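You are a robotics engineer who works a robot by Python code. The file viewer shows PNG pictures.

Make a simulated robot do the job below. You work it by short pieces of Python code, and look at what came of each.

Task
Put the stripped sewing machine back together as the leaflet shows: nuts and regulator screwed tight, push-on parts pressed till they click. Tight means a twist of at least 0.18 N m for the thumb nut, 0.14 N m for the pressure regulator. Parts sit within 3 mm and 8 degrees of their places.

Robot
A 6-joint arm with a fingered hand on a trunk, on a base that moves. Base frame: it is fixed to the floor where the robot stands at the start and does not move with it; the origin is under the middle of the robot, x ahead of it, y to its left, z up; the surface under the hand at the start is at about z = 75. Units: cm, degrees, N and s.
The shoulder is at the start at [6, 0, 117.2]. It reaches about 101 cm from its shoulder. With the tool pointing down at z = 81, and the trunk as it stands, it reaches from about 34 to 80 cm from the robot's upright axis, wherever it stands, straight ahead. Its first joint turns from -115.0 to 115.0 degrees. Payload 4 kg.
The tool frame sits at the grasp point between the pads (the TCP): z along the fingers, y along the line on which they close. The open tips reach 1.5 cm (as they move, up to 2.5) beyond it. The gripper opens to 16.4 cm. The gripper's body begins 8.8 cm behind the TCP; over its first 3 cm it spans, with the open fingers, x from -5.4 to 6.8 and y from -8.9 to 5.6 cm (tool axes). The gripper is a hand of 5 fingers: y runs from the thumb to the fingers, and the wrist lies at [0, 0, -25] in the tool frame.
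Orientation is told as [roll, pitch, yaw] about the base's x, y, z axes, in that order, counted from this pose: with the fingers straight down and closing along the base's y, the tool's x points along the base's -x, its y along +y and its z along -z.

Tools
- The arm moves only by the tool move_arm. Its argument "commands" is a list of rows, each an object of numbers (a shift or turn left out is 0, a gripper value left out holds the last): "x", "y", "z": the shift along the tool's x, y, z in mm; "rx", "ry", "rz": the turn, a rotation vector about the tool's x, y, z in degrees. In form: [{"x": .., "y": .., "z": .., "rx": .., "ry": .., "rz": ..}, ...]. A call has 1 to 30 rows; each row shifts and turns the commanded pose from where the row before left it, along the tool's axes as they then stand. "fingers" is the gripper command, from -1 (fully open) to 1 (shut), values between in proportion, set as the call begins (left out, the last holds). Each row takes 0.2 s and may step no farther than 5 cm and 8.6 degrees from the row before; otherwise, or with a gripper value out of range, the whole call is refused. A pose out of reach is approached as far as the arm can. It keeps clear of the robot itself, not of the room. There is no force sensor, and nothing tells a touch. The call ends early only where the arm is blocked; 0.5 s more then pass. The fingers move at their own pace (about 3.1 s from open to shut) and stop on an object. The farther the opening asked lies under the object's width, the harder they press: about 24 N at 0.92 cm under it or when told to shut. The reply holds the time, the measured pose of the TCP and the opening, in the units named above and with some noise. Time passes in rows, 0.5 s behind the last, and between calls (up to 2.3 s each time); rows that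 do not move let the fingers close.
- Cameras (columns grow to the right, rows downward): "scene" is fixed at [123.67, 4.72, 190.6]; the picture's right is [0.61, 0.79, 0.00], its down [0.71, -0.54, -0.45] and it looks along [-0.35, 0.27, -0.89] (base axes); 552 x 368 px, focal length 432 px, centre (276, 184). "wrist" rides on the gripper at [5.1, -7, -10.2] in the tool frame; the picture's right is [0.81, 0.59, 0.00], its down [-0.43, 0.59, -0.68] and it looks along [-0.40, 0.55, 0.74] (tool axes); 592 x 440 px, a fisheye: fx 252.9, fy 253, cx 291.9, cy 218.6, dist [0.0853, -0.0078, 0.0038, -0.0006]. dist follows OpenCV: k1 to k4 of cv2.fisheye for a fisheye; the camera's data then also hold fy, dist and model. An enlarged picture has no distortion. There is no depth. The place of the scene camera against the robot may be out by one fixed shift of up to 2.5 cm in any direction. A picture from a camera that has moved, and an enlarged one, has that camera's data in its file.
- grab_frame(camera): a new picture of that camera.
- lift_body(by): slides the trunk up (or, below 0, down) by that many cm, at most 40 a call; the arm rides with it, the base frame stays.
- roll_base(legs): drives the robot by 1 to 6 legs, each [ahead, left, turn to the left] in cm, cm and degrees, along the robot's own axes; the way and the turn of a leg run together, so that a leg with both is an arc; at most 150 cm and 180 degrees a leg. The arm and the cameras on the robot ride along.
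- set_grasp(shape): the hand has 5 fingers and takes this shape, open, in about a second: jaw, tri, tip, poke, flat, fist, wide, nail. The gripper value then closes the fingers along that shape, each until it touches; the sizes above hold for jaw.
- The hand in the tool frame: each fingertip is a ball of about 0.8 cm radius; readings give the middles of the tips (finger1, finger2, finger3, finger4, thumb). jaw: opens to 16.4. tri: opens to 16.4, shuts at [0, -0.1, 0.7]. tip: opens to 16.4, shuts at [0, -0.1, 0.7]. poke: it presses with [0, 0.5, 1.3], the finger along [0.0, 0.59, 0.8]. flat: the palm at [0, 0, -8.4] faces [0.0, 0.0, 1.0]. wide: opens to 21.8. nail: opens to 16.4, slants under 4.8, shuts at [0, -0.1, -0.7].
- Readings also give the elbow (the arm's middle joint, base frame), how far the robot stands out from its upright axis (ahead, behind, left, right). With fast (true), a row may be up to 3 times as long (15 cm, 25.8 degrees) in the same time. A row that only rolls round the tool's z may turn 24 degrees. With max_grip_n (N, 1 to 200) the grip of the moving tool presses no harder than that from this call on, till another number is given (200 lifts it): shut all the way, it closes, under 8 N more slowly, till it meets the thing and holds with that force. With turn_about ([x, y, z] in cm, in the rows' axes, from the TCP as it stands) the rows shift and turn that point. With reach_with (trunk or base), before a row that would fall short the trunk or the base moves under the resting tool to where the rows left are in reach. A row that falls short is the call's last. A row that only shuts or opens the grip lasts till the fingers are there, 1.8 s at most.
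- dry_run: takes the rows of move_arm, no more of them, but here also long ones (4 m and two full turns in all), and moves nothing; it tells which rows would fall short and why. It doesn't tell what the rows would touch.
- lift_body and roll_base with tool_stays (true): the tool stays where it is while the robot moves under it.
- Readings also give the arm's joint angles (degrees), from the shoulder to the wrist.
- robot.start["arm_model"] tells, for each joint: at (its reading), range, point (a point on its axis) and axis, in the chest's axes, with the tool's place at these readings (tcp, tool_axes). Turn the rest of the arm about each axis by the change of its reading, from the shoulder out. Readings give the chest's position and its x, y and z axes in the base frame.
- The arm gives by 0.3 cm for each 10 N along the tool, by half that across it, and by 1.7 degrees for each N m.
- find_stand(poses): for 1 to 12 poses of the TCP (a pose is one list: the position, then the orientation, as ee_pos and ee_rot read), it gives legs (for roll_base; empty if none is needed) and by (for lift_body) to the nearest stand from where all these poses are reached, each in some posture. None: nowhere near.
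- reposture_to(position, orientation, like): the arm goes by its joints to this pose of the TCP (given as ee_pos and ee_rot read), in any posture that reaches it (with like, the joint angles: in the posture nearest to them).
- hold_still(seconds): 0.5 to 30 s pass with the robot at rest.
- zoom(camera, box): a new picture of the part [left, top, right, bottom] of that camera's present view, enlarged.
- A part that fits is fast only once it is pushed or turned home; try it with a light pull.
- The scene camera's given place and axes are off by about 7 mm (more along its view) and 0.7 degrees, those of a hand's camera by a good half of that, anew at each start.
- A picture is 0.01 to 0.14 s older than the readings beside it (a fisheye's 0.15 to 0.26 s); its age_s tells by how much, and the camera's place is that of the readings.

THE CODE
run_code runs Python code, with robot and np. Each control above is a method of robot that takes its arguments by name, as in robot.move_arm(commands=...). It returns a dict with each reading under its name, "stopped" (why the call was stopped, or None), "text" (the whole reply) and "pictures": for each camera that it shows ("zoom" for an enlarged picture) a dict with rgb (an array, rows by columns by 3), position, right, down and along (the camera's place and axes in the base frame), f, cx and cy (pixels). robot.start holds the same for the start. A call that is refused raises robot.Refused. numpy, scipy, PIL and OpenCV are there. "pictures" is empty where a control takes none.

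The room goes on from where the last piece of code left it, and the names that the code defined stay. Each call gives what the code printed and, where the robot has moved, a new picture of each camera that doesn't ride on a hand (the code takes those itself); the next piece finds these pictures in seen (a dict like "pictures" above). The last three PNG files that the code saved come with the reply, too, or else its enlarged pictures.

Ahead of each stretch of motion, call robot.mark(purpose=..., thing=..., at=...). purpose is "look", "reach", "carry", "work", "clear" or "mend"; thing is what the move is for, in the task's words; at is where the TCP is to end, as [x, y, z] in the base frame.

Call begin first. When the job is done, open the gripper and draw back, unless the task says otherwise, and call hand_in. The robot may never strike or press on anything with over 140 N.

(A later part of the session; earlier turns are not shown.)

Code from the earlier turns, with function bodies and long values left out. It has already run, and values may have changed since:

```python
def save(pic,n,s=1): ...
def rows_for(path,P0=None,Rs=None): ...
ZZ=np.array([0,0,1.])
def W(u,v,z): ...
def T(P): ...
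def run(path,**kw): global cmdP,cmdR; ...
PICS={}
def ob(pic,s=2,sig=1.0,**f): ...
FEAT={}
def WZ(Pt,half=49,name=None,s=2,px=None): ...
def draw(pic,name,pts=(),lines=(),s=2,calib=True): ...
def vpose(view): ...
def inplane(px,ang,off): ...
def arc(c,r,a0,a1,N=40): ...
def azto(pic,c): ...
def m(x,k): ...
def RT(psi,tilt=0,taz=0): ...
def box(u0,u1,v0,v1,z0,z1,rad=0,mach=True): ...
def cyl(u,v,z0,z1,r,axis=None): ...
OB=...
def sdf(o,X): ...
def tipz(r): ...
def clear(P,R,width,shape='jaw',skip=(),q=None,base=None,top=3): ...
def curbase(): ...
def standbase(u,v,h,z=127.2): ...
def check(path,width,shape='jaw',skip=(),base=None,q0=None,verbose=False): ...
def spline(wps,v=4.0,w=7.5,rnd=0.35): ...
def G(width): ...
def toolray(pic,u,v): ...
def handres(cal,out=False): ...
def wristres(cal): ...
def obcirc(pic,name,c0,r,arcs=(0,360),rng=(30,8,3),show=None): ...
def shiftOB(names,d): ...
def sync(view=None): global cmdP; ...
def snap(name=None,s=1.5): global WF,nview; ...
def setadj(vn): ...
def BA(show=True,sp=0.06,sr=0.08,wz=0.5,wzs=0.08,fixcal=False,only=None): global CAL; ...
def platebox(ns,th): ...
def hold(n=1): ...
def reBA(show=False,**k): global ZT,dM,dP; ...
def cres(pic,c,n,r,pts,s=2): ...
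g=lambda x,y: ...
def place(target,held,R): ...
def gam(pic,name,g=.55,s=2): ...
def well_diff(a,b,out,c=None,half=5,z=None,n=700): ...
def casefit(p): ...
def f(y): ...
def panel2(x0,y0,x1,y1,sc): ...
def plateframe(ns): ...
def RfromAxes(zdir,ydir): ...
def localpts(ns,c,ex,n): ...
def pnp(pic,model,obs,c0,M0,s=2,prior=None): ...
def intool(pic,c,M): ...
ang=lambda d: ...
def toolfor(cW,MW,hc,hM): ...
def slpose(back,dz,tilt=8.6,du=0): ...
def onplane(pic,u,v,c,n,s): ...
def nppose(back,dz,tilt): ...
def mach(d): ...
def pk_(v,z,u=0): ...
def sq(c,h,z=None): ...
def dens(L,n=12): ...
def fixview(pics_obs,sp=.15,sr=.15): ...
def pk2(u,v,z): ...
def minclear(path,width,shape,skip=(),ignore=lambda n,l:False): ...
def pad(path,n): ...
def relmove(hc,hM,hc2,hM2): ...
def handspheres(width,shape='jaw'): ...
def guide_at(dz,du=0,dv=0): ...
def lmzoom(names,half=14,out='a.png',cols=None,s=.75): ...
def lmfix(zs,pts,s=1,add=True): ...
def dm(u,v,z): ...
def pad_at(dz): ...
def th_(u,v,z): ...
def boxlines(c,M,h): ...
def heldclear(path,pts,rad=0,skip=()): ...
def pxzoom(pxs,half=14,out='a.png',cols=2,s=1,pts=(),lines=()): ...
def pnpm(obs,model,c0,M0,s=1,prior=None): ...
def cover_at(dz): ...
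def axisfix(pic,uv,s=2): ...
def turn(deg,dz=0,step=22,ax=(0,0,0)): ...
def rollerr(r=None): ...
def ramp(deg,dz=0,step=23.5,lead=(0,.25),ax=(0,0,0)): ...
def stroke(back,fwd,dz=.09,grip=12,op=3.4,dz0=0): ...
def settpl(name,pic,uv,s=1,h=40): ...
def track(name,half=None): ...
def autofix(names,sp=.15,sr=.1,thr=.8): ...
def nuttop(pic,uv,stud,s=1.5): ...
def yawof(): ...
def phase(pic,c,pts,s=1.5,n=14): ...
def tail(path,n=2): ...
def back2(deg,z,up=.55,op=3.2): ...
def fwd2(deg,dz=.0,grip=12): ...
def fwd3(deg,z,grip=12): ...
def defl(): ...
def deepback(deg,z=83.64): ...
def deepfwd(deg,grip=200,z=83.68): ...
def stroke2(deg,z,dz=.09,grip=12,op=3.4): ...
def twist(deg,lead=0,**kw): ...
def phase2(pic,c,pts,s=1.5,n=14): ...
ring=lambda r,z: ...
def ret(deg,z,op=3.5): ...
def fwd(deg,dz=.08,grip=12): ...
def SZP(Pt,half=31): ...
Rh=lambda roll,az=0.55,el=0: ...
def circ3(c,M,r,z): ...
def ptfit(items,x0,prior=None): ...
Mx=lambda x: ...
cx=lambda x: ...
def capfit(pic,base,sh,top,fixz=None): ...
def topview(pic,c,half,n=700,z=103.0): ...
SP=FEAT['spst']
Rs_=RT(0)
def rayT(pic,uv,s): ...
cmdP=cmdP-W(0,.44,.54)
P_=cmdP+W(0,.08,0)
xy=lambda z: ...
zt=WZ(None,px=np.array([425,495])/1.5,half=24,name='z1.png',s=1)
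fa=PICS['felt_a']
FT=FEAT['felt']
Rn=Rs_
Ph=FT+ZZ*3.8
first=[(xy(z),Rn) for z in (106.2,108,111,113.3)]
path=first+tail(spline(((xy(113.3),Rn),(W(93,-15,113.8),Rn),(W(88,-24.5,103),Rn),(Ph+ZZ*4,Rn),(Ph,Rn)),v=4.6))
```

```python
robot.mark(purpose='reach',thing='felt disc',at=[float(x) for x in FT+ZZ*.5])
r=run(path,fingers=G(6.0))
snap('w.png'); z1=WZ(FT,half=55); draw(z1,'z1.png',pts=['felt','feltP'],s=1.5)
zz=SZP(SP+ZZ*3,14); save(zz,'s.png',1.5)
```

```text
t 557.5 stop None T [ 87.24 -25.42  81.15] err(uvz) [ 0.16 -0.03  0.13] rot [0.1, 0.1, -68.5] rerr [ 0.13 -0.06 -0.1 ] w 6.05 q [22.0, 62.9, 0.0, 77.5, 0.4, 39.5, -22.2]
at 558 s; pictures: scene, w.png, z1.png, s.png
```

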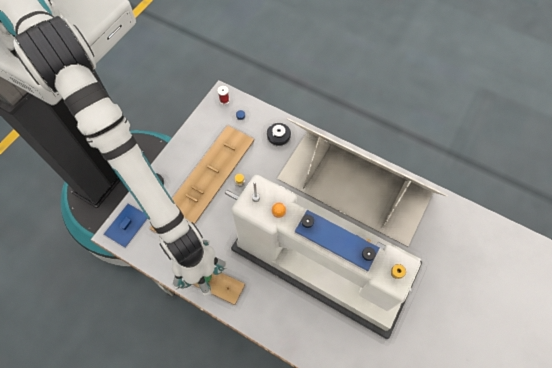

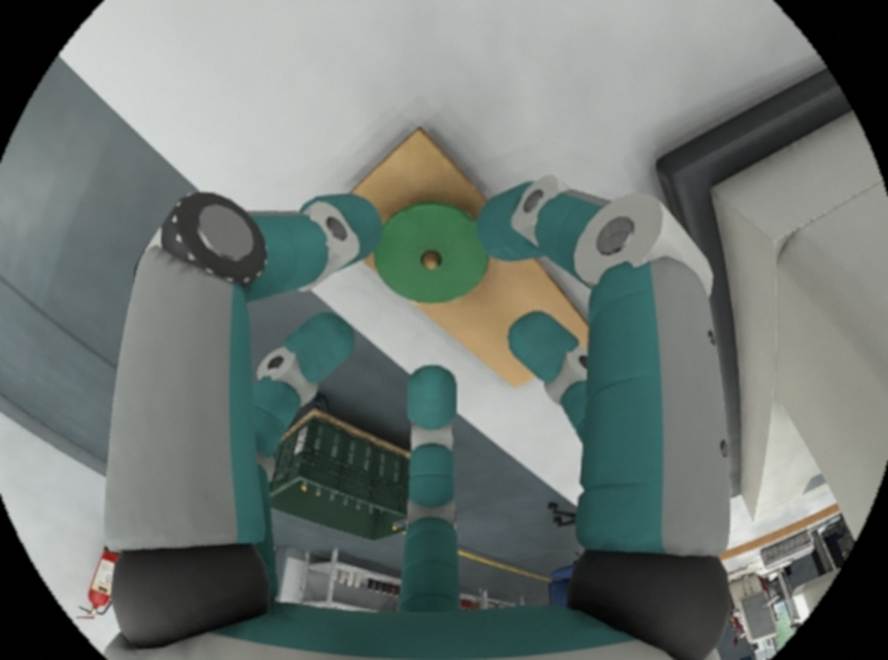

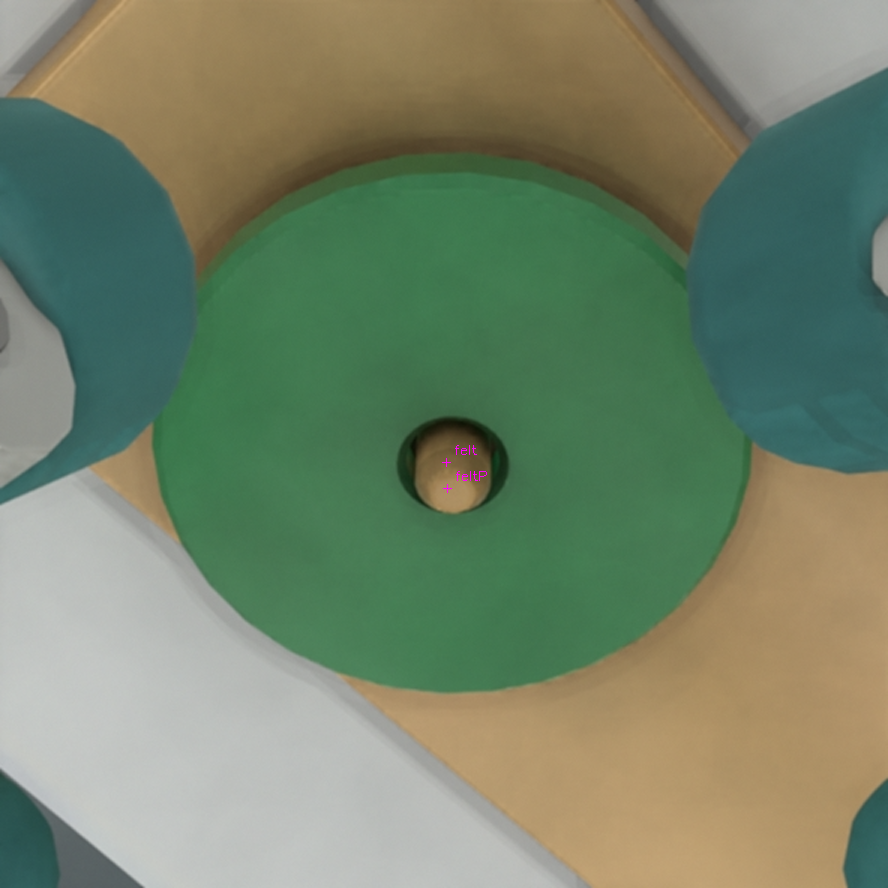

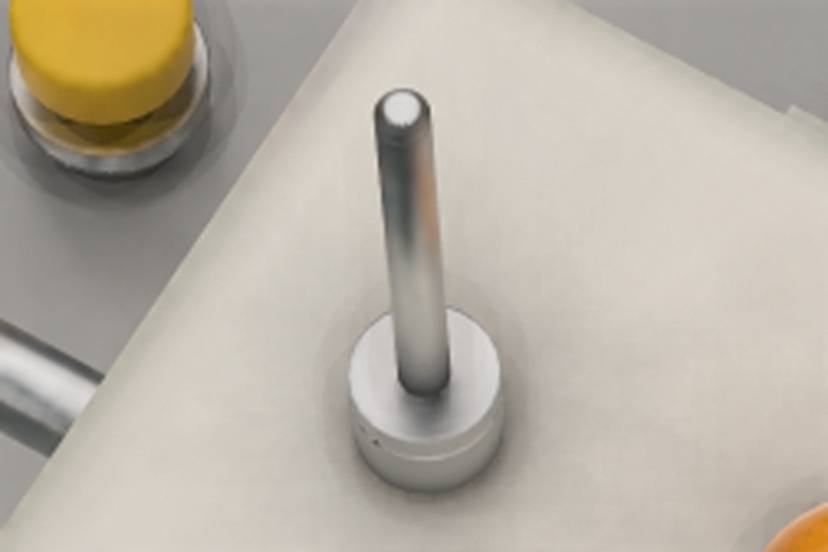

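```python
ob(zz,s=1.5,pinTop=(401,108)); ob(z1,s=1.5,felt=(453,466),feltP=(454,493))
BA(show=['felt','feltP','pinTop','shE','dsT1','dsT2'],wz=.95,wzs=.08); sync(); FT=FEAT['felt']
Pg=FT+ZZ*.42
path=tail(spline([(Pg+ZZ*1.3,Rn),(Pg,Rn)],v=1.5))
r=run(path)
r=run(hold(),fingers=1,max_grip_n=6); defl()
snap('w.png'); z1=WZ(FT,half=62,name='z1.png',s=1.5)
```

```text
cost 131.5 cal [ 0.03  0.39  0.94  0.06 -0.    0.04  0.38  1.27 -0.24 -0.1  -0.75 -0.41] sd wt [0.02 0.02 0.06] last view [-0.02 -0.03 -0.01 -0.01  0.01 -0.01]
dsT1 [96.03 -1.85 91.25] w141:0.0 w152:0.0
dsT2 [96.99 -1.83 91.29] w141:0.0 w152:0.0
felt [ 87.08 -25.39  77.23] s:0.2 w75:0.7 w82:0.8 w138:0.1 w149:0.1 w156:0.0
feltP [ 87.07 -25.36  77.64] w138:0.0 w149:0.0 w156:0.0
pinTop [ 94.53  -8.73 111.12] w155:0.0 s:0.3
shE [85.88 -9.2  96.2 ] w151:0.0 w152:0.0
sync [ 0.09 -0.04  0.09]
t 558.8 stop None T [ 87.18 -25.16  77.71] err(uvz) [0.1  0.23 0.06] rot [0.1, 0.1, -68.5] rerr [ 0.13 -0.06 -0.1 ] w 6.05 q [21.9, 67.0, 0.0, 75.4, 0.4, 37.5, -22.1]
t 560.1 stop None T [ 87.28 -25.19  77.76] err(uvz) [0.19 0.2  0.11] rot [0.0, 0.1, -68.5] rerr [ 0.09  0.04 -0.1 ] w 4.15 q [21.9, 67.2, 0.0, 75.1, 0.4, 37.7, -22.1]
defl [ 0.1  1.6 -0.2  1.6 -0.4] r [2.8  2.96 3.04 3.04 2.92] z [0.7  0.7  0.73 0.7  0.67] roll 0.1
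at 560 s; pictures: scene, w.png, z1.png
```

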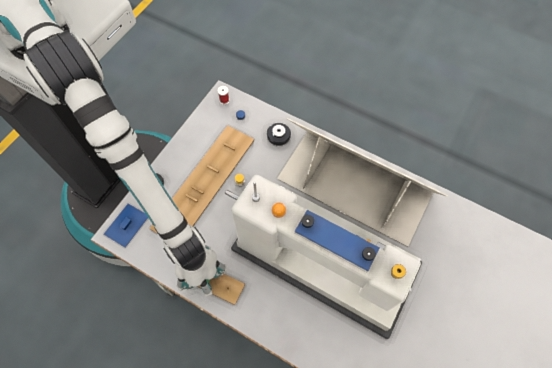

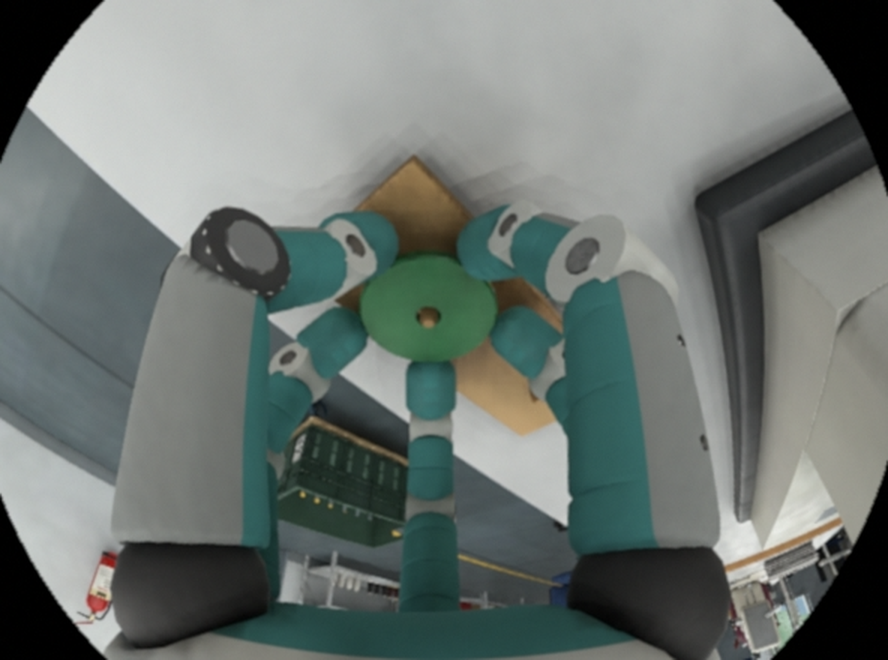

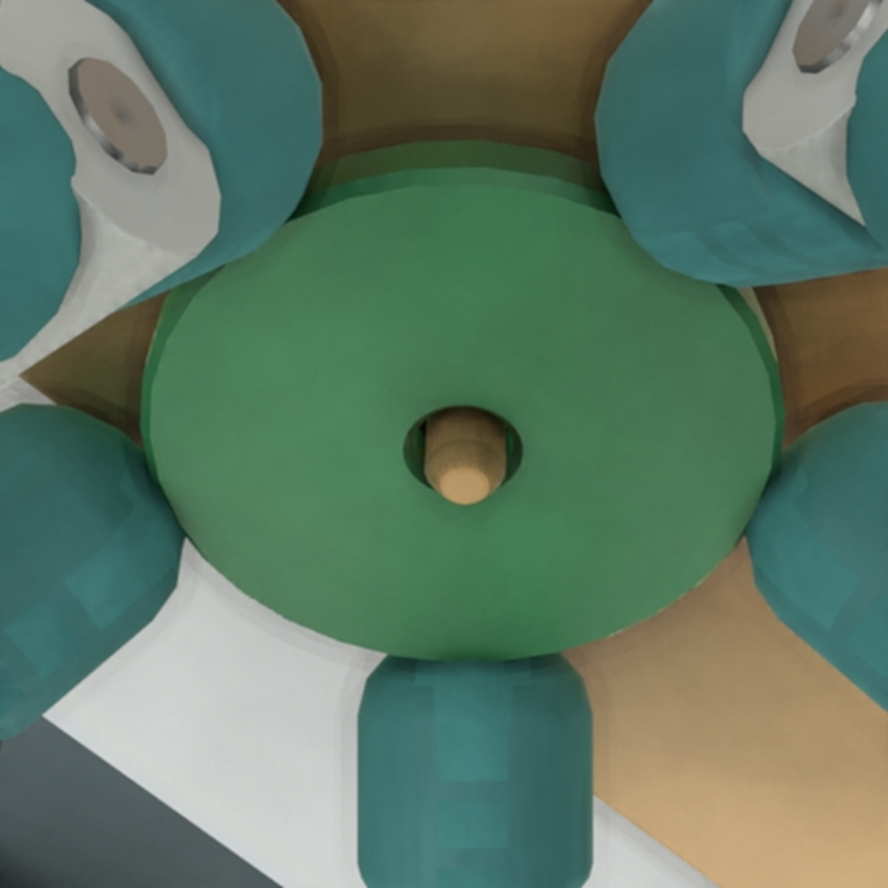

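```python
OB.pop('p_felt',None); PTOP=W(94.51,-8.67,111.14); Ph=PTOP+ZZ*2.2
robot.mark(purpose='carry',thing='felt disc',at=[float(SP[0]),float(SP[1]),105.4])
P_=cmdP.copy(); first=[(P_+ZZ*d,Rn) for d in (.3,1.0,2.2)]
rest=spline(((P_+ZZ*2.2,Rn),(W(88,-24,103),Rn),(W(92,-15,114.6),Rn),(Ph+ZZ*1.2,Rn),(Ph,Rn)),v=4.4)
path=first+tail(rest,2); print(len(path)); check(path,4.2); print(heldclear(path[3:],[[2.3*np.cos(t),2.3*np.sin(t),.85] for t in np.arange(0,6.3,.3)]+[[0,0,.85]],0))
r=run(path); defl()
snap('w.png'); z1=WZ(None,px=np.array([431,275])/1.5,half=72); draw(z1,'z1.png',pts=['spst','pinTop'],lines=[circ3(np.array([SP[0],SP[1],104.45]),np.eye(3),.85,0)],s=1.5)
```

```text
17
ikerr 0.00 q end [ 6. 40.  0. 68. -0. 72. -5.] j6 [38. 73.] maxstep 5.0 [(0.4, 'p_board', 'nail'), (1.2, 'table', 'nail'), (2.1, 'pinR', 'tip1'), (5.5, 'pillar', 'f2')]
(1.3, 'pinR')
t 564.5 stop None T [ 94.45  -8.71 113.44] err(uvz) [-0.06 -0.04  0.1 ] rot [0.1, 0.1, -68.5] rerr [ 0.13 -0.06 -0.1 ] w 4.15 q [5.8, 39.2, 0.0, 68.5, 0.2, 72.1, -5.7]
defl [ 0.5 -0.7 -0.2  1.6 -0.2] r [2.79 2.83 3.04 3.04 2.75] z [0.63 0.68 0.73 0.7  0.77] roll 0.1
at 564 s; pictures: scene, w.png, z1.png
```

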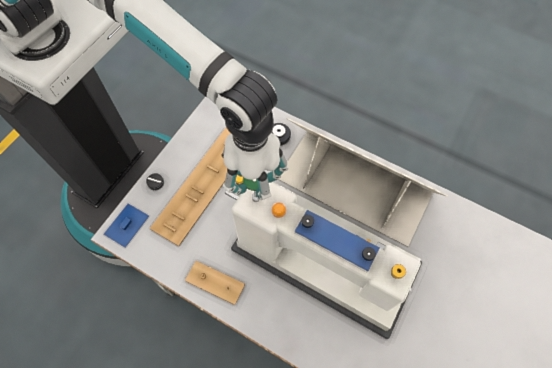

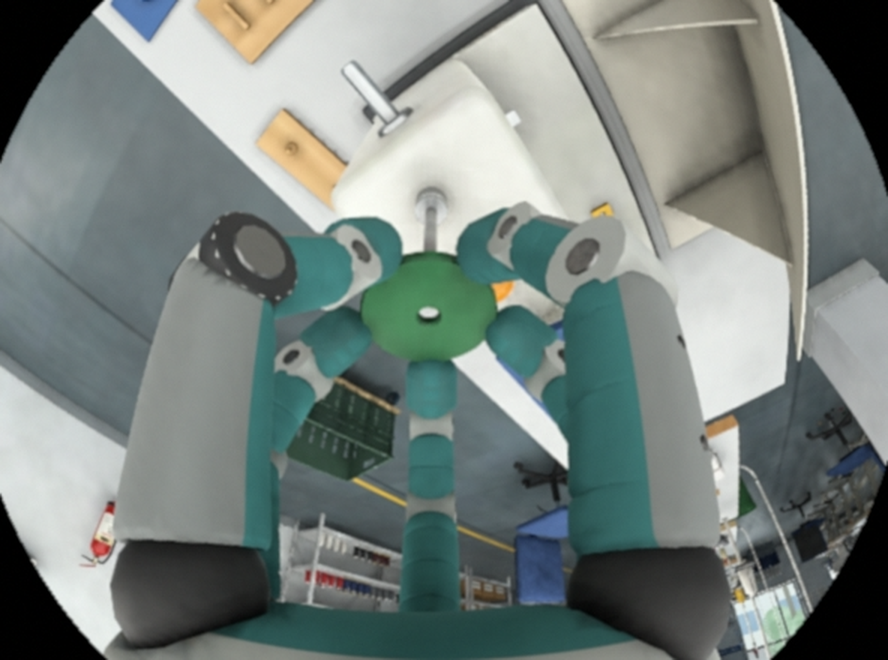

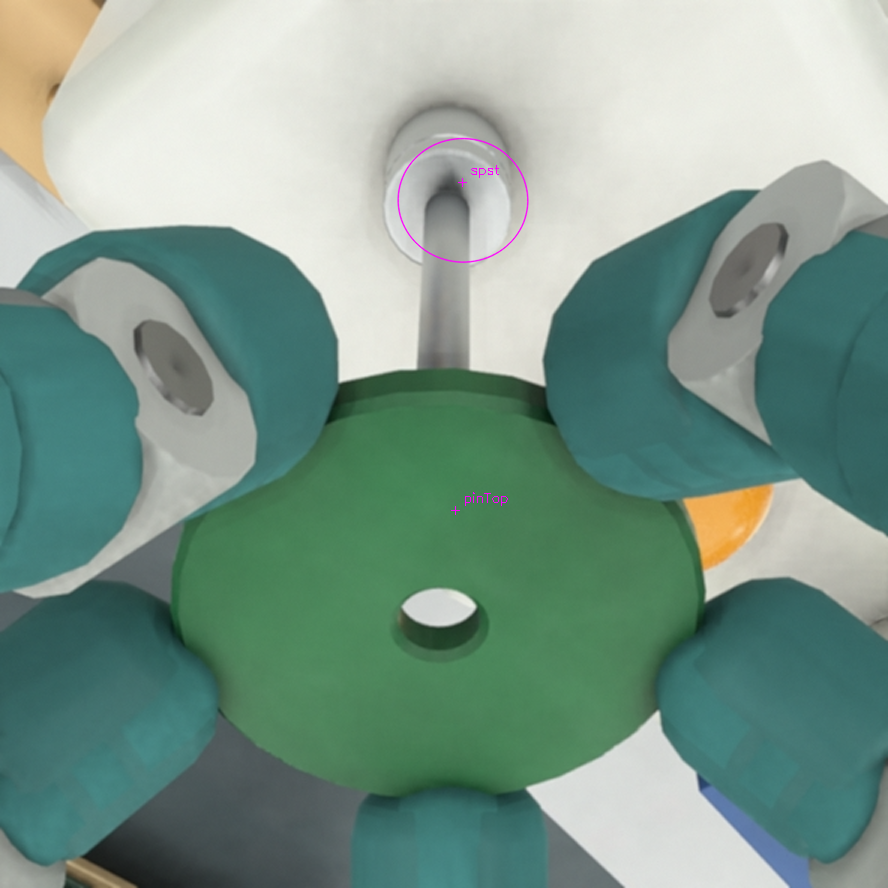

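```python
FEAT['colT']=np.array([SP[0],SP[1],104.45])
fixview([(z1,{'colT':(448*2/1.5,208*2/1.5)})]); Pv,Rv=vpose(WF['view'])
za=WZ(None,px=np.array([429,308])/1.5,half=56,name='z2.png',s=1.5)
ob(WZ(None,px=np.array([349,67])/1.5,half=16,name='z3.png',s=1),s=1)
PICS['shaft_c']=WZ(None,px=np.array([375,97])/1.5,half=32,name='z3.png',s=1.5)
items=[(z1,1.5,[(171,600),(185,670),(260,750),(350,792),(530,788),(620,745),(705,600),(690,520),(440,390),(350,408),(540,415)],lambda x: circ3(cx(x),Mx(x),2.36,0.04)),
       (z1,1.5,[(392,625),(440,662),(489,625),(410,651),(470,652)],lambda x: circ3(cx(x),Mx(x),.445,0))]
x=ptfit(items,[0,0,.55,0,0],prior=lambda x:[x[3]/1.5,x[4]/1.5,(x[2]-.55)/.1]); print(x); xf=x
print('pin top in tool',Rv.T@(np.array([SP[0],SP[1],111.14])-Pv))
draw(z1,'z1.png',lines=[it[3](x) for it in items]+[circ3(FEAT['colT'],np.eye(3),.85,0),circ3(FEAT['colT'],np.eye(3),.85,-1.45),circ3(FEAT['colT'],np.eye(3),.3,3.9)],s=1.5)
```

```text
fix [ 0.06  0.18 -0.03] [0.05 0.01 0.02] res mm [0.04]
rms px 2.3 sd [0.01 0.01 0.02 0.22 0.27]
[-0.08  0.03  0.53  1.54 -1.33]
pin top in tool [-0.1   0.04  2.25]
at 564 s; pictures: z2.png, z3.png, z1.png
```

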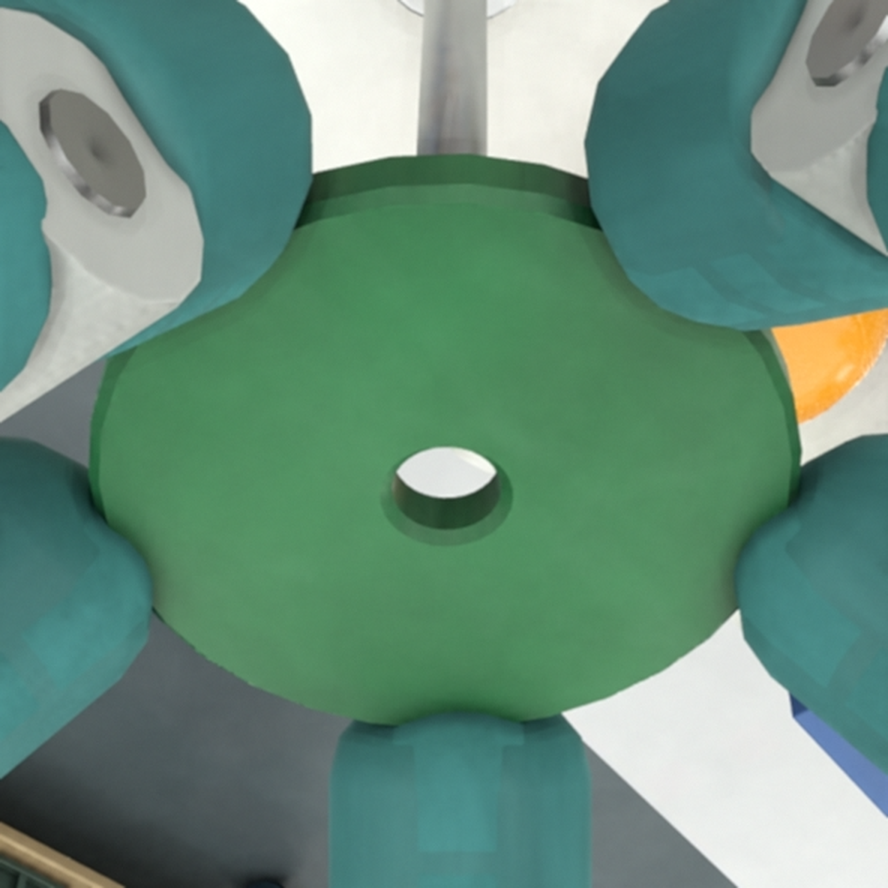

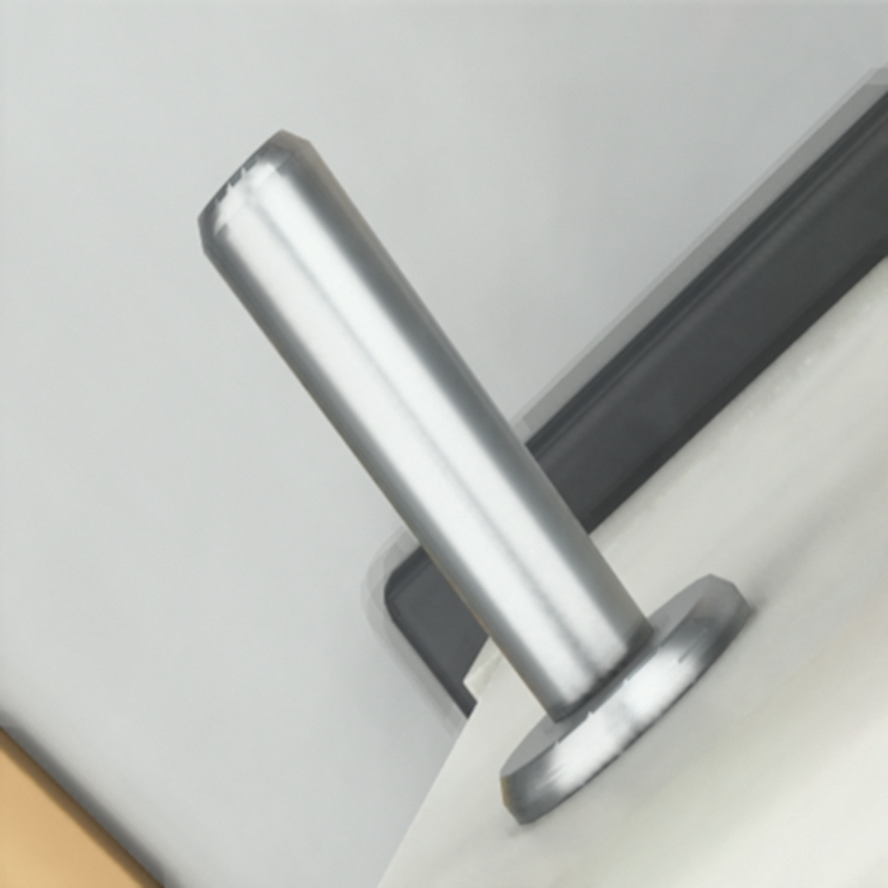

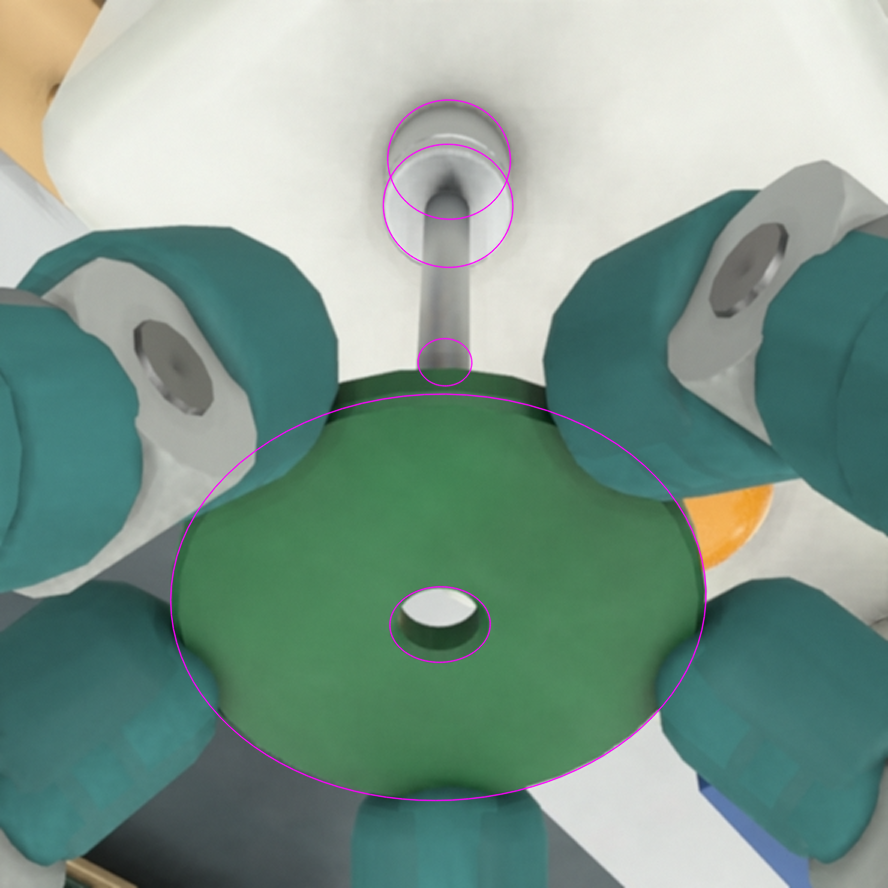

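```python
ob(PICS['shaft_c'],s=1.5,shE=(238,174)); sync()
Pg=np.array([SP[0],SP[1],111.14-.35])-Rn@xf[:3]
path=spline([(Pg+ZZ*1.4,Rn),(Pg,Rn)],v=.6)
r=run(path); defl()
snap(); z1=WZ(None,px=np.array([429,300])/1.5,half=60,name='z1.png',s=1.5)
```

```text
sync [-0.05  0.13  0.05]
t 565.7 stop None T [ 94.54  -8.69 111.45] err(uvz) [ 0.07 -0.13  0.13] rot [0.1, 0.1, -68.5] rerr [ 0.13 -0.06 -0.1 ] w 4.11 q [5.8, 40.1, 0.0, 70.0, 0.2, 69.7, -5.8]
defl [-0.5 -0.7 -0.2 -0.2 -0.2] r [2.84 2.83 3.04 3.08 2.75] z [0.72 0.68 0.73 0.72 0.77] roll 0.1
at 566 s; pictures: scene, z1.png
```

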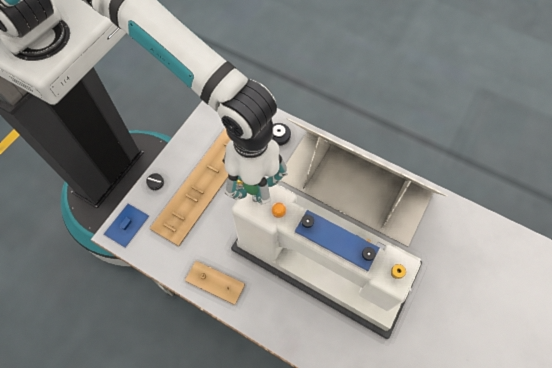

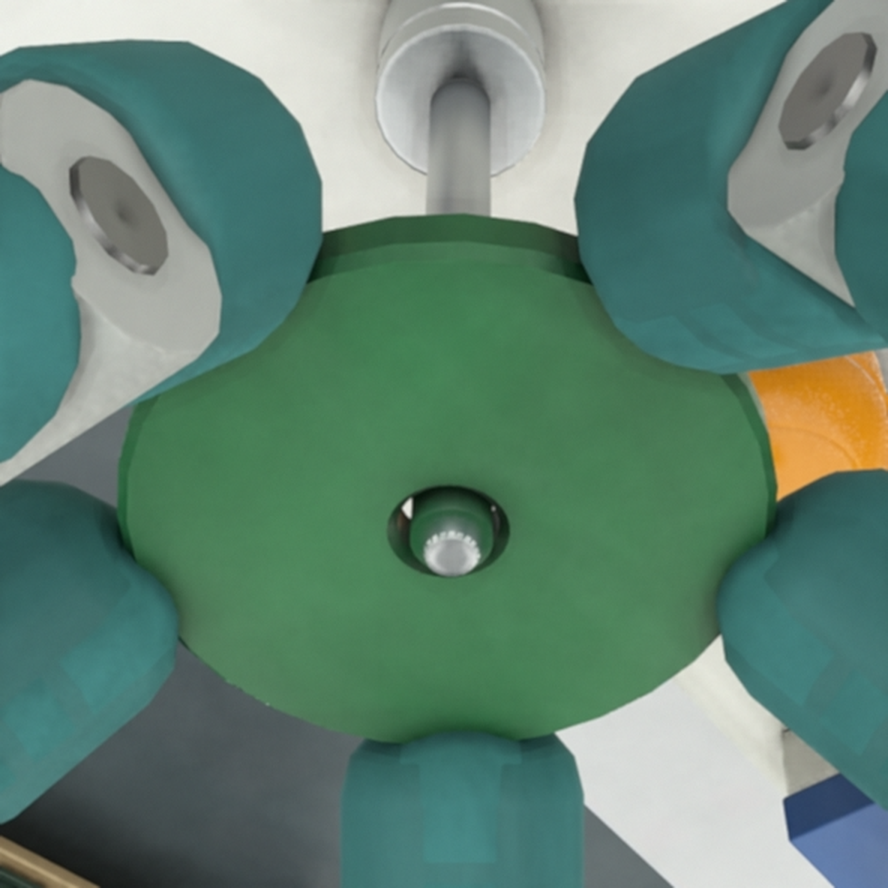

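```python
P_=cmdP+W(.0,.03,0); xy=lambda z: np.array([P_[0],P_[1],z])
r=run([(xy(z),Rn) for z in (110.7,109.6,108.3,107.0,106.0,105.45,105.2,105.1)]); defl()
snap(); z1=WZ(None,px=np.array([429,300])/1.5,half=60,name='z1.png',s=1)
SPL=FEAT['spool']; ps=PICS['spool_b']
print('flange',phase2(ps,SPL,[(198,490),(215,385),(280,265),(370,210),(450,196),(540,218),(630,295),(685,400),(695,490),(670,630),(590,735),(450,779),(320,740),(225,610)])[1:],'hole',phase2(ps,SPL,[(383,525),(405,472),(445,456),(490,475),(511,530),(490,583),(448,602),(402,580)])[1:],'bore',phase2(ps,SPL-ZZ*.08,[(395,525),(412,481),(447,467),(483,484),(499,527),(483,570),(447,586),(410,568)])[1:])
```

```text
t 567.4 stop None T [ 94.5   -8.65 105.46] err(uvz) [ 0.03 -0.12  0.36] rot [0.3, 0.2, -68.4] rerr [ 0.3  -0.21 -0.  ] w 4.15 q [5.7, 43.7, 0.0, 72.8, 0.2, 63.3, -5.8]
defl [ 2.5  0.4  1.2  1.9 -0.6] r [2.74 2.94 2.98 3.02 2.96] z [0.6  0.57 0.67 0.63 0.72] roll 0.0
flange (np.float64(1.7223398645766346), array([59.89, 26.04, 80.35])) hole (np.float64(0.442625580179768), array([59.87, 26.03, 80.35])) bore (np.float64(0.36281620785819857), array([59.87, 26.04, 80.27]))
at 567 s; pictures: scene, z1.png
```

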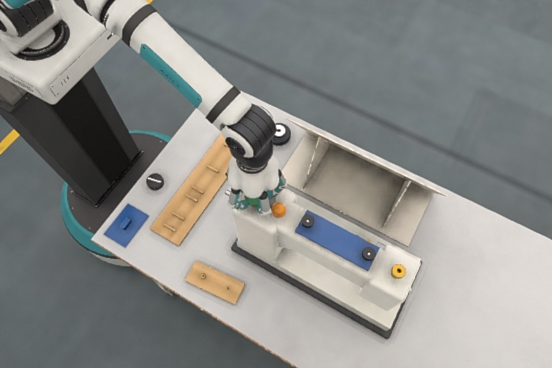

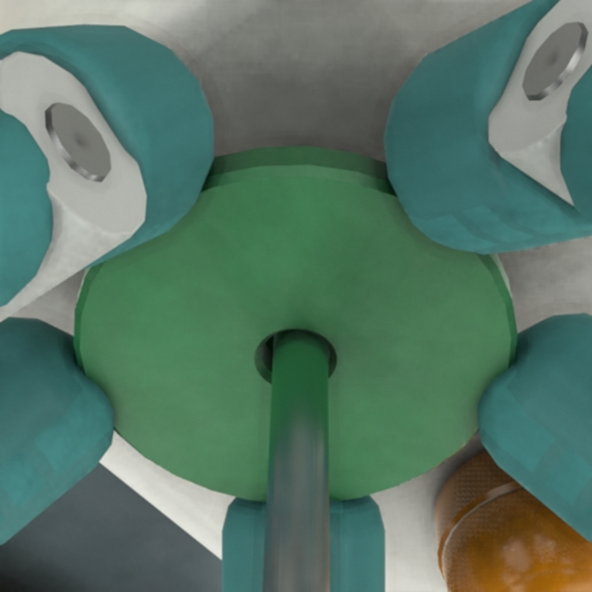

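```python
OB['felt']=('cyl',np.array([SP[0],SP[1],104.65]),np.eye(3),.2,2.36)
robot.mark(purpose='clear',thing='felt disc',at=[float(x) for x in xy(113.3)])
r=run([(xy(z),Rn) for z in (105.3,105.5,106.6,109,112,113.4)],fingers=G(5.5))
zz=SZP(SP+ZZ*3,14); save(zz,'s.png',1.5); snap(); z2=WZ(FEAT['colT'],half=50,name='z2.png',s=1)
Ph=SPL+ZZ*3.2
path=tail(spline([(W(86,0,113.3),Rn),(W(63,23,97),Rn),(Ph+ZZ*4,Rn),(Ph,Rn)],v=4.8)); print(len(path)); check(path,5.2)
robot.mark(purpose='reach',thing='spool',at=[float(x) for x in SPL-ZZ*.35])
r=run(path,fingers=G(5.0))
snap('w.png'); z1=WZ(SPL-ZZ*1.5,half=55); draw(z1,'z1.png',pts=['spool'],s=1.5)
```

```text
t 569.1 stop None T [ 94.53  -8.71 113.53] err(uvz) [ 0.06 -0.18  0.13] rot [0.2, 0.2, -68.4] rerr [ 0.26 -0.11 -0.  ] w 5.53 q [5.8, 39.2, 0.0, 68.6, 0.2, 72.1, -5.8]
16
ikerr 0.00 q end [-43.  42.   0. 122.  -0.  17.  43.] j6 [17. 70.] maxstep 9.0 [(0.8, 'pinR', 'nail'), (2.0, 'p_spool', 'nail'), (6.5, 'p_cap', 'nail'), (6.7, 'felt', 'nail')]
t 572.5 stop None T [59.71 25.87 83.57] err(uvz) [-0.17 -0.17  0.02] rot [0.2, 0.1, -68.4] rerr [ 0.17 -0.15 -0.  ] w 4.94 q [-42.8, 41.1, 0.0, 122.5, 0.3, 16.2, 42.6]
at 573 s; pictures: scene, z2.png, w.png, z1.png
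```

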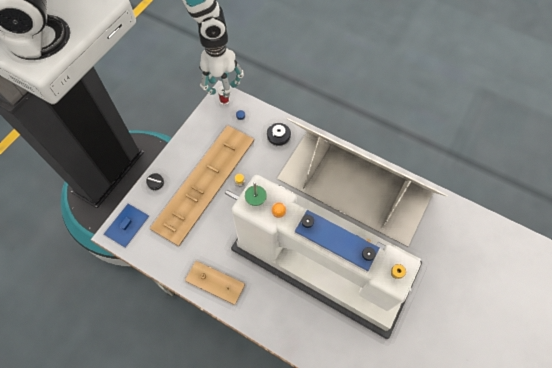

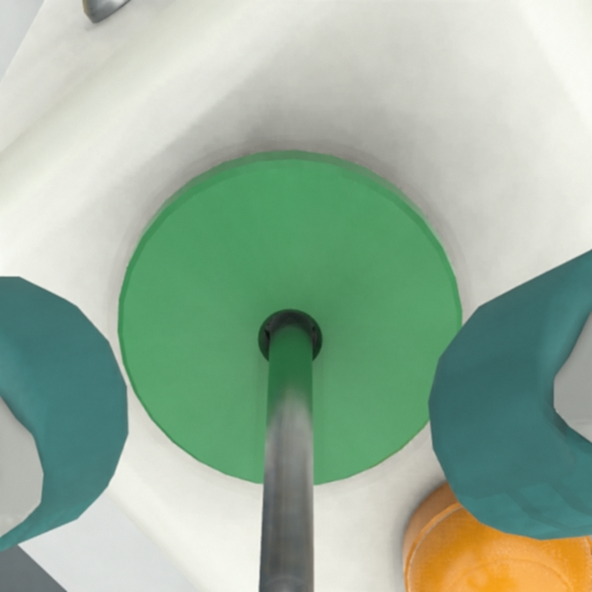

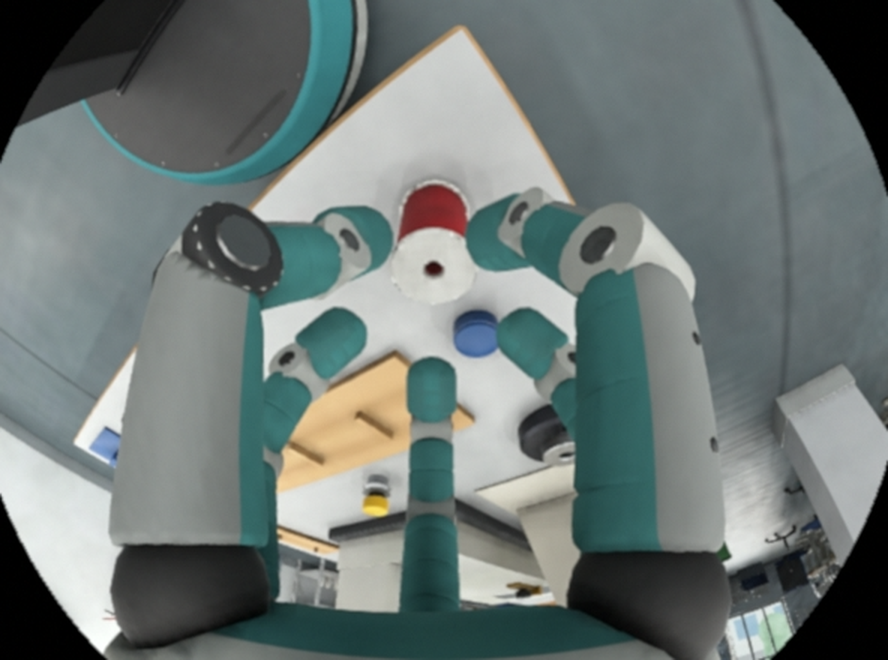

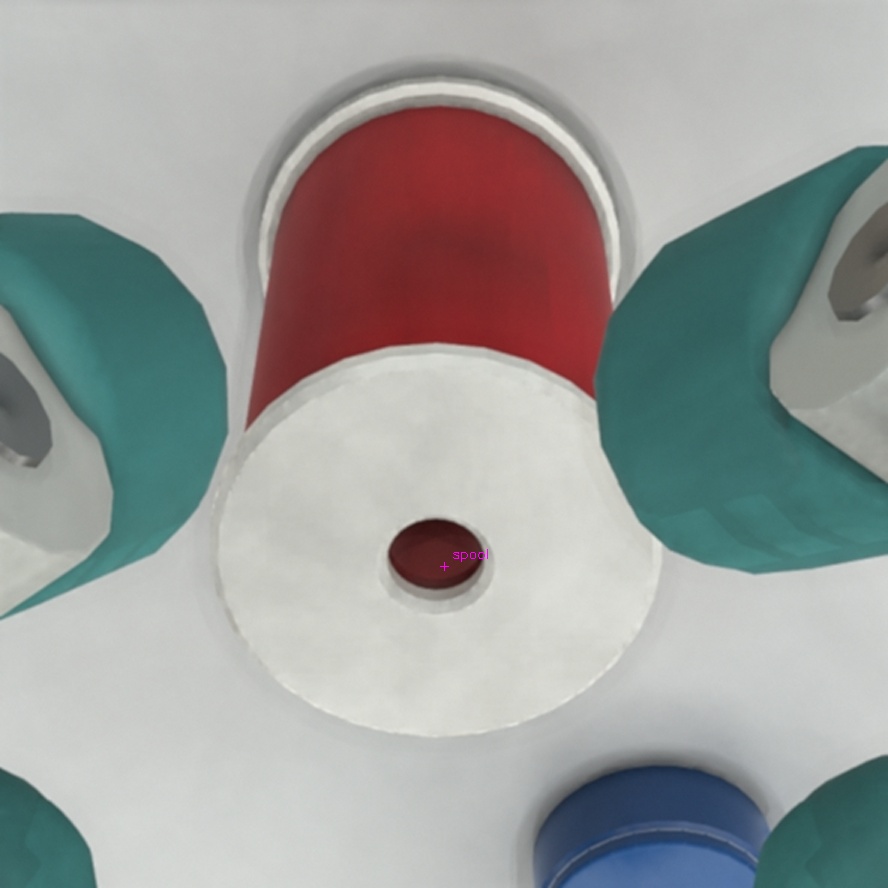

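```python
ob(z1,s=1.5,spool=(436,564)); PICS['spool_c']=z1
PICS['bcap_d']=WZ(None,px=np.array([477,333])/1.5,half=24,name='z2.png',s=1.5); PICS['ten_c']=WZ(None,px=np.array([377,495])/1.5,half=20)
print('base',phase2(z1,W(0,0,74.95),[(259,250),(275,180),(330,117),(440,76),(540,107),(598,175),(620,255)])[1:],'body',phase2(z1,W(0,0,75.1),[(283,210),(315,162),(370,120),(440,106),(510,122),(565,165),(598,225)])[1:])
BA(show=['spool','shE'],wz=.95,wzs=.08); sync(); SPL=FEAT['spool']
Pg=SPL-ZZ*.45
path=tail(spline([(Pg+ZZ*1.3,Rn),(Pg,Rn)],v=1.6))
r=run(path)
r=run(hold(),fingers=1,max_grip_n=10); defl()
snap('w.png'); z1=WZ(SPL-ZZ*1.5,half=66,name='z1.png',s=1.5)
```

```text
base (np.float64(1.7528793772521714), array([59.88, 25.96, 74.95])) body (np.float64(1.5905269573627496), array([59.91, 25.93, 75.1 ]))
cost 132.3 cal [ 0.03  0.39  0.94  0.06 -0.    0.03  0.38  1.27 -0.24 -0.1  -0.75 -0.41] sd wt [0.02 0.02 0.06] last view [ 0.02  0.04  0.01  0.01 -0.01  0.01]
shE [85.79 -9.38 95.59] w151:0.0 w152:0.0 w158:0.0
spool [59.86 26.03 80.35] s:0.5 w0:0.5 w28:0.1 w123:0.1 w162:0.0
sync [-0.05 -0.12 -0.  ]
t 573.8 stop None T [59.76 26.15 79.98] err(uvz) [-0.1   0.12  0.08] rot [0.2, 0.1, -68.4] rerr [ 0.17 -0.15 -0.  ] w 4.94 q [-43.0, 47.0, 0.0, 120.0, 0.4, 12.8, 42.6]
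t 575.1 stop None T [59.78 26.15 79.98] err(uvz) [-0.08  0.12  0.08] rot [0.2, 0.1, -68.4] rerr [ 0.17 -0.15 -0.  ] w 2.73 q [-43.0, 47.0, 0.0, 119.9, 0.4, 12.8, 42.6]
defl [ 0.  -2.5  1.5  0.3 -1.1] r [2.3  2.38 2.37 2.17 2.1 ] z [0.7  0.68 0.73 0.77 0.74] roll 0.0
at 575 s; pictures: scene, z2.png, w.png, z1.png
```

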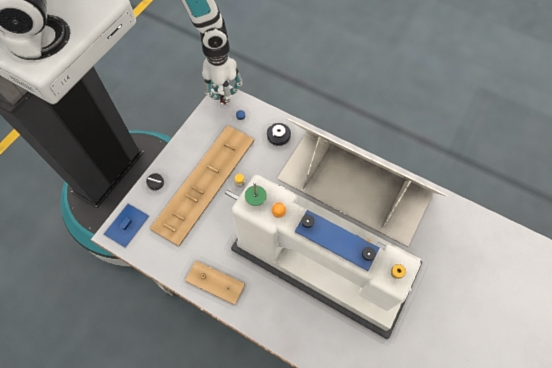

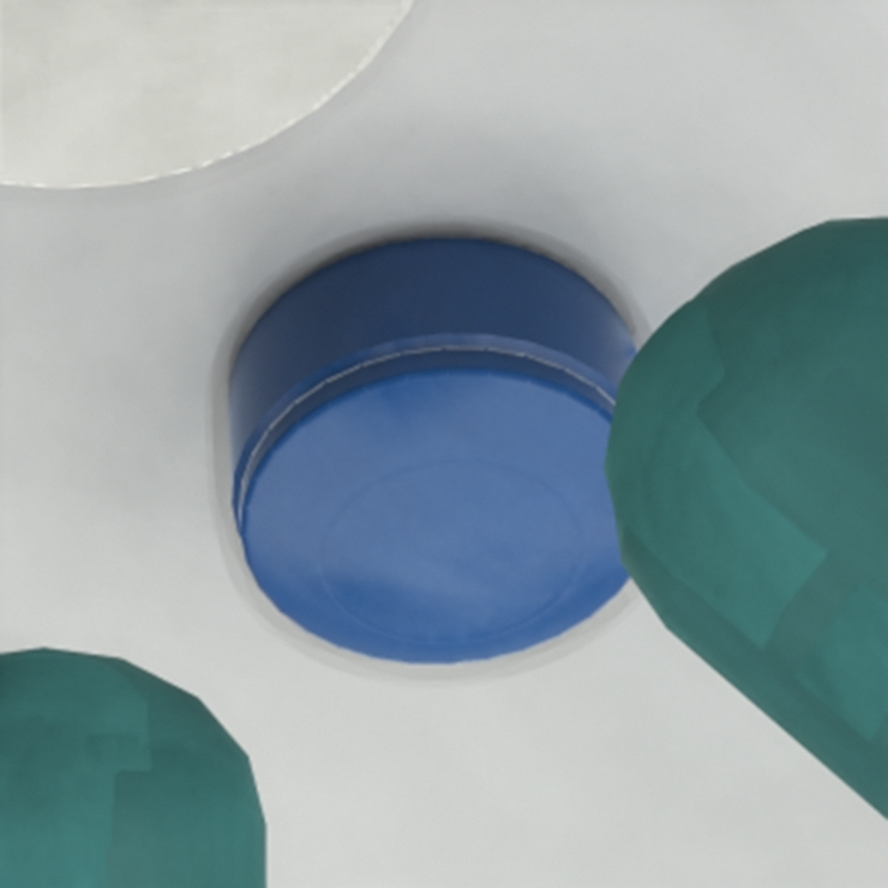

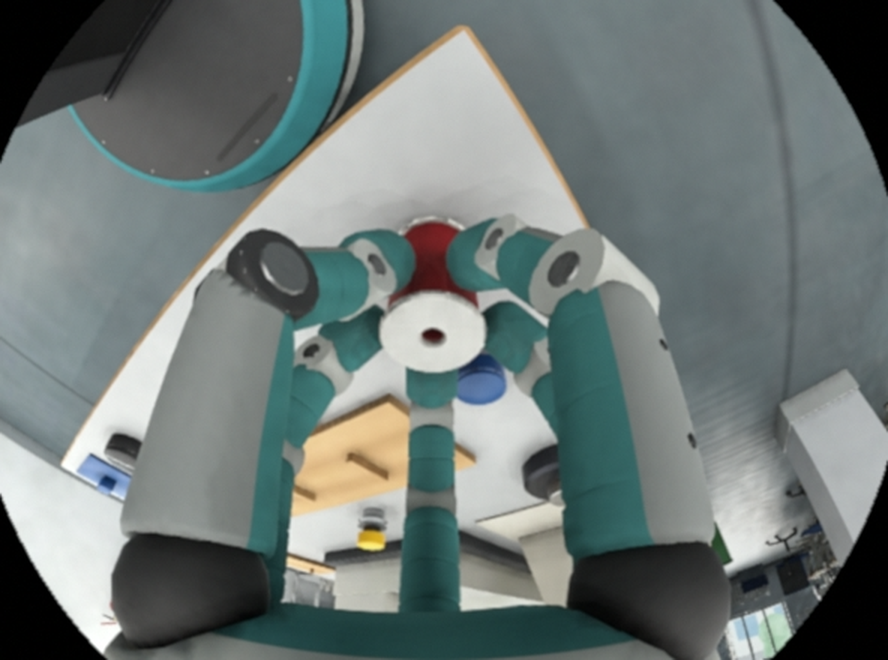

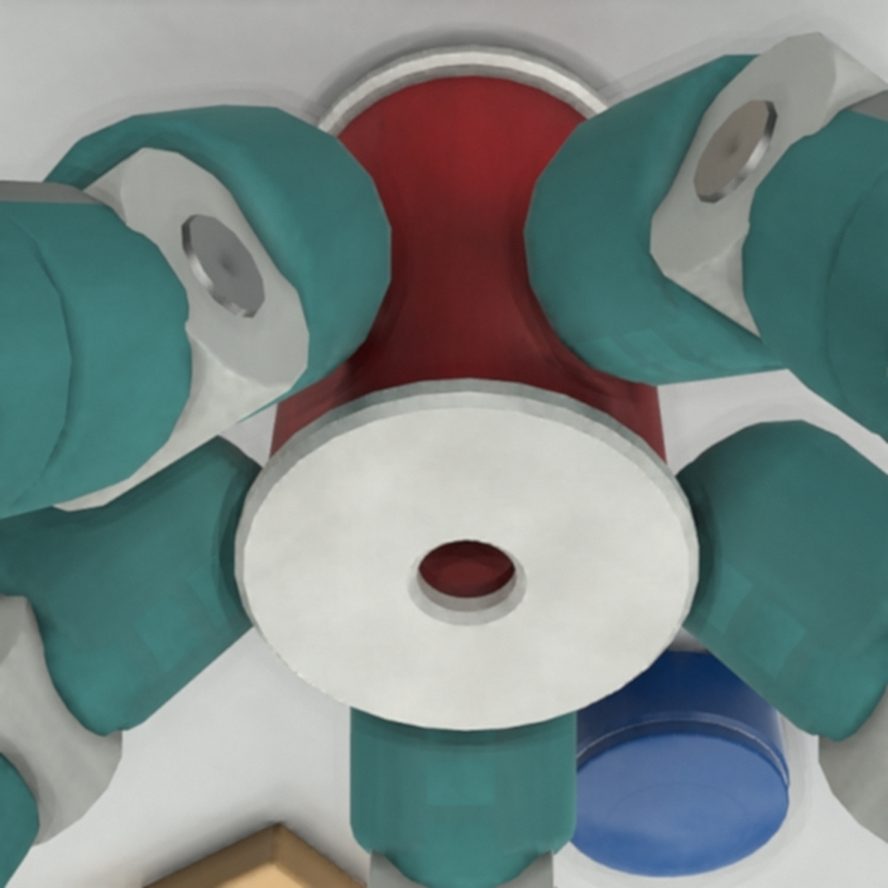

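```python
zsp0=z1; OB.pop('p_spool',None); Ph=PTOP+ZZ*6.3
wps=[(cmdP+ZZ*6,Rn),(W(72,13,110),Rn),(W(88,-2.5,118.2),Rn),(Ph+ZZ*.5,Rn),(Ph,Rn)]
path=tail(spline(wps,v=4.4)); print(len(path)); check(path,2.8); print(heldclear(path[2:],[[1.75*np.cos(t),1.75*np.sin(t),5.1] for t in np.arange(0,6.3,.3)]+[[0,0,5.1]],0))
d=robot.dry_run(commands=rows_for(path))['text']; print(d)
if d.startswith('every'):
    robot.mark(purpose='carry',thing='spool',at=[float(SP[0]),float(SP[1]),109.9])
    r=run(path); defl()
    snap('w.png'); z1=WZ(None,px=np.array([433,270])/1.5,half=78,name='z1.png',s=1.5)
```

```text
19
ikerr 0.00 q end [ 6. 38.  0. 64. -0. 77. -5.] j6 [15. 77.] maxstep 9.0 [(4.8, 'pinR', 'nail'), (5.4, 'table', 'nail'), (6.0, 'p_cap', 'f3'), (8.8, 'p_rack', 'f3')]
(1.1, 'pinR')
every row is in reach
fingertips at the last pose, as now bent (base frame): [[89.6, 28.7, 116.8], [92.3, 28.9, 116.8], [93.3, 26.3, 116.8], [91.2, 24.7, 116.8], [89.1, 26.1, 116.8]]
t 579.1 stop None T [ 94.55  -8.66 117.5 ] err(uvz) [0.04 0.01 0.06] rot [0.0, 0.1, -68.4] rerr [0.09 0.04 0.  ] w 2.76 q [5.7, 37.9, 0.0, 64.8, 0.2, 77.2, -5.7]
defl [-0.3 -2.5 -0.2 -1.2 -1.1] r [2.26 2.38 2.39 2.21 2.1 ] z [0.57 0.68 0.56 0.58 0.74] roll -0.0
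at 579 s; pictures: scene, w.png, z1.png
```

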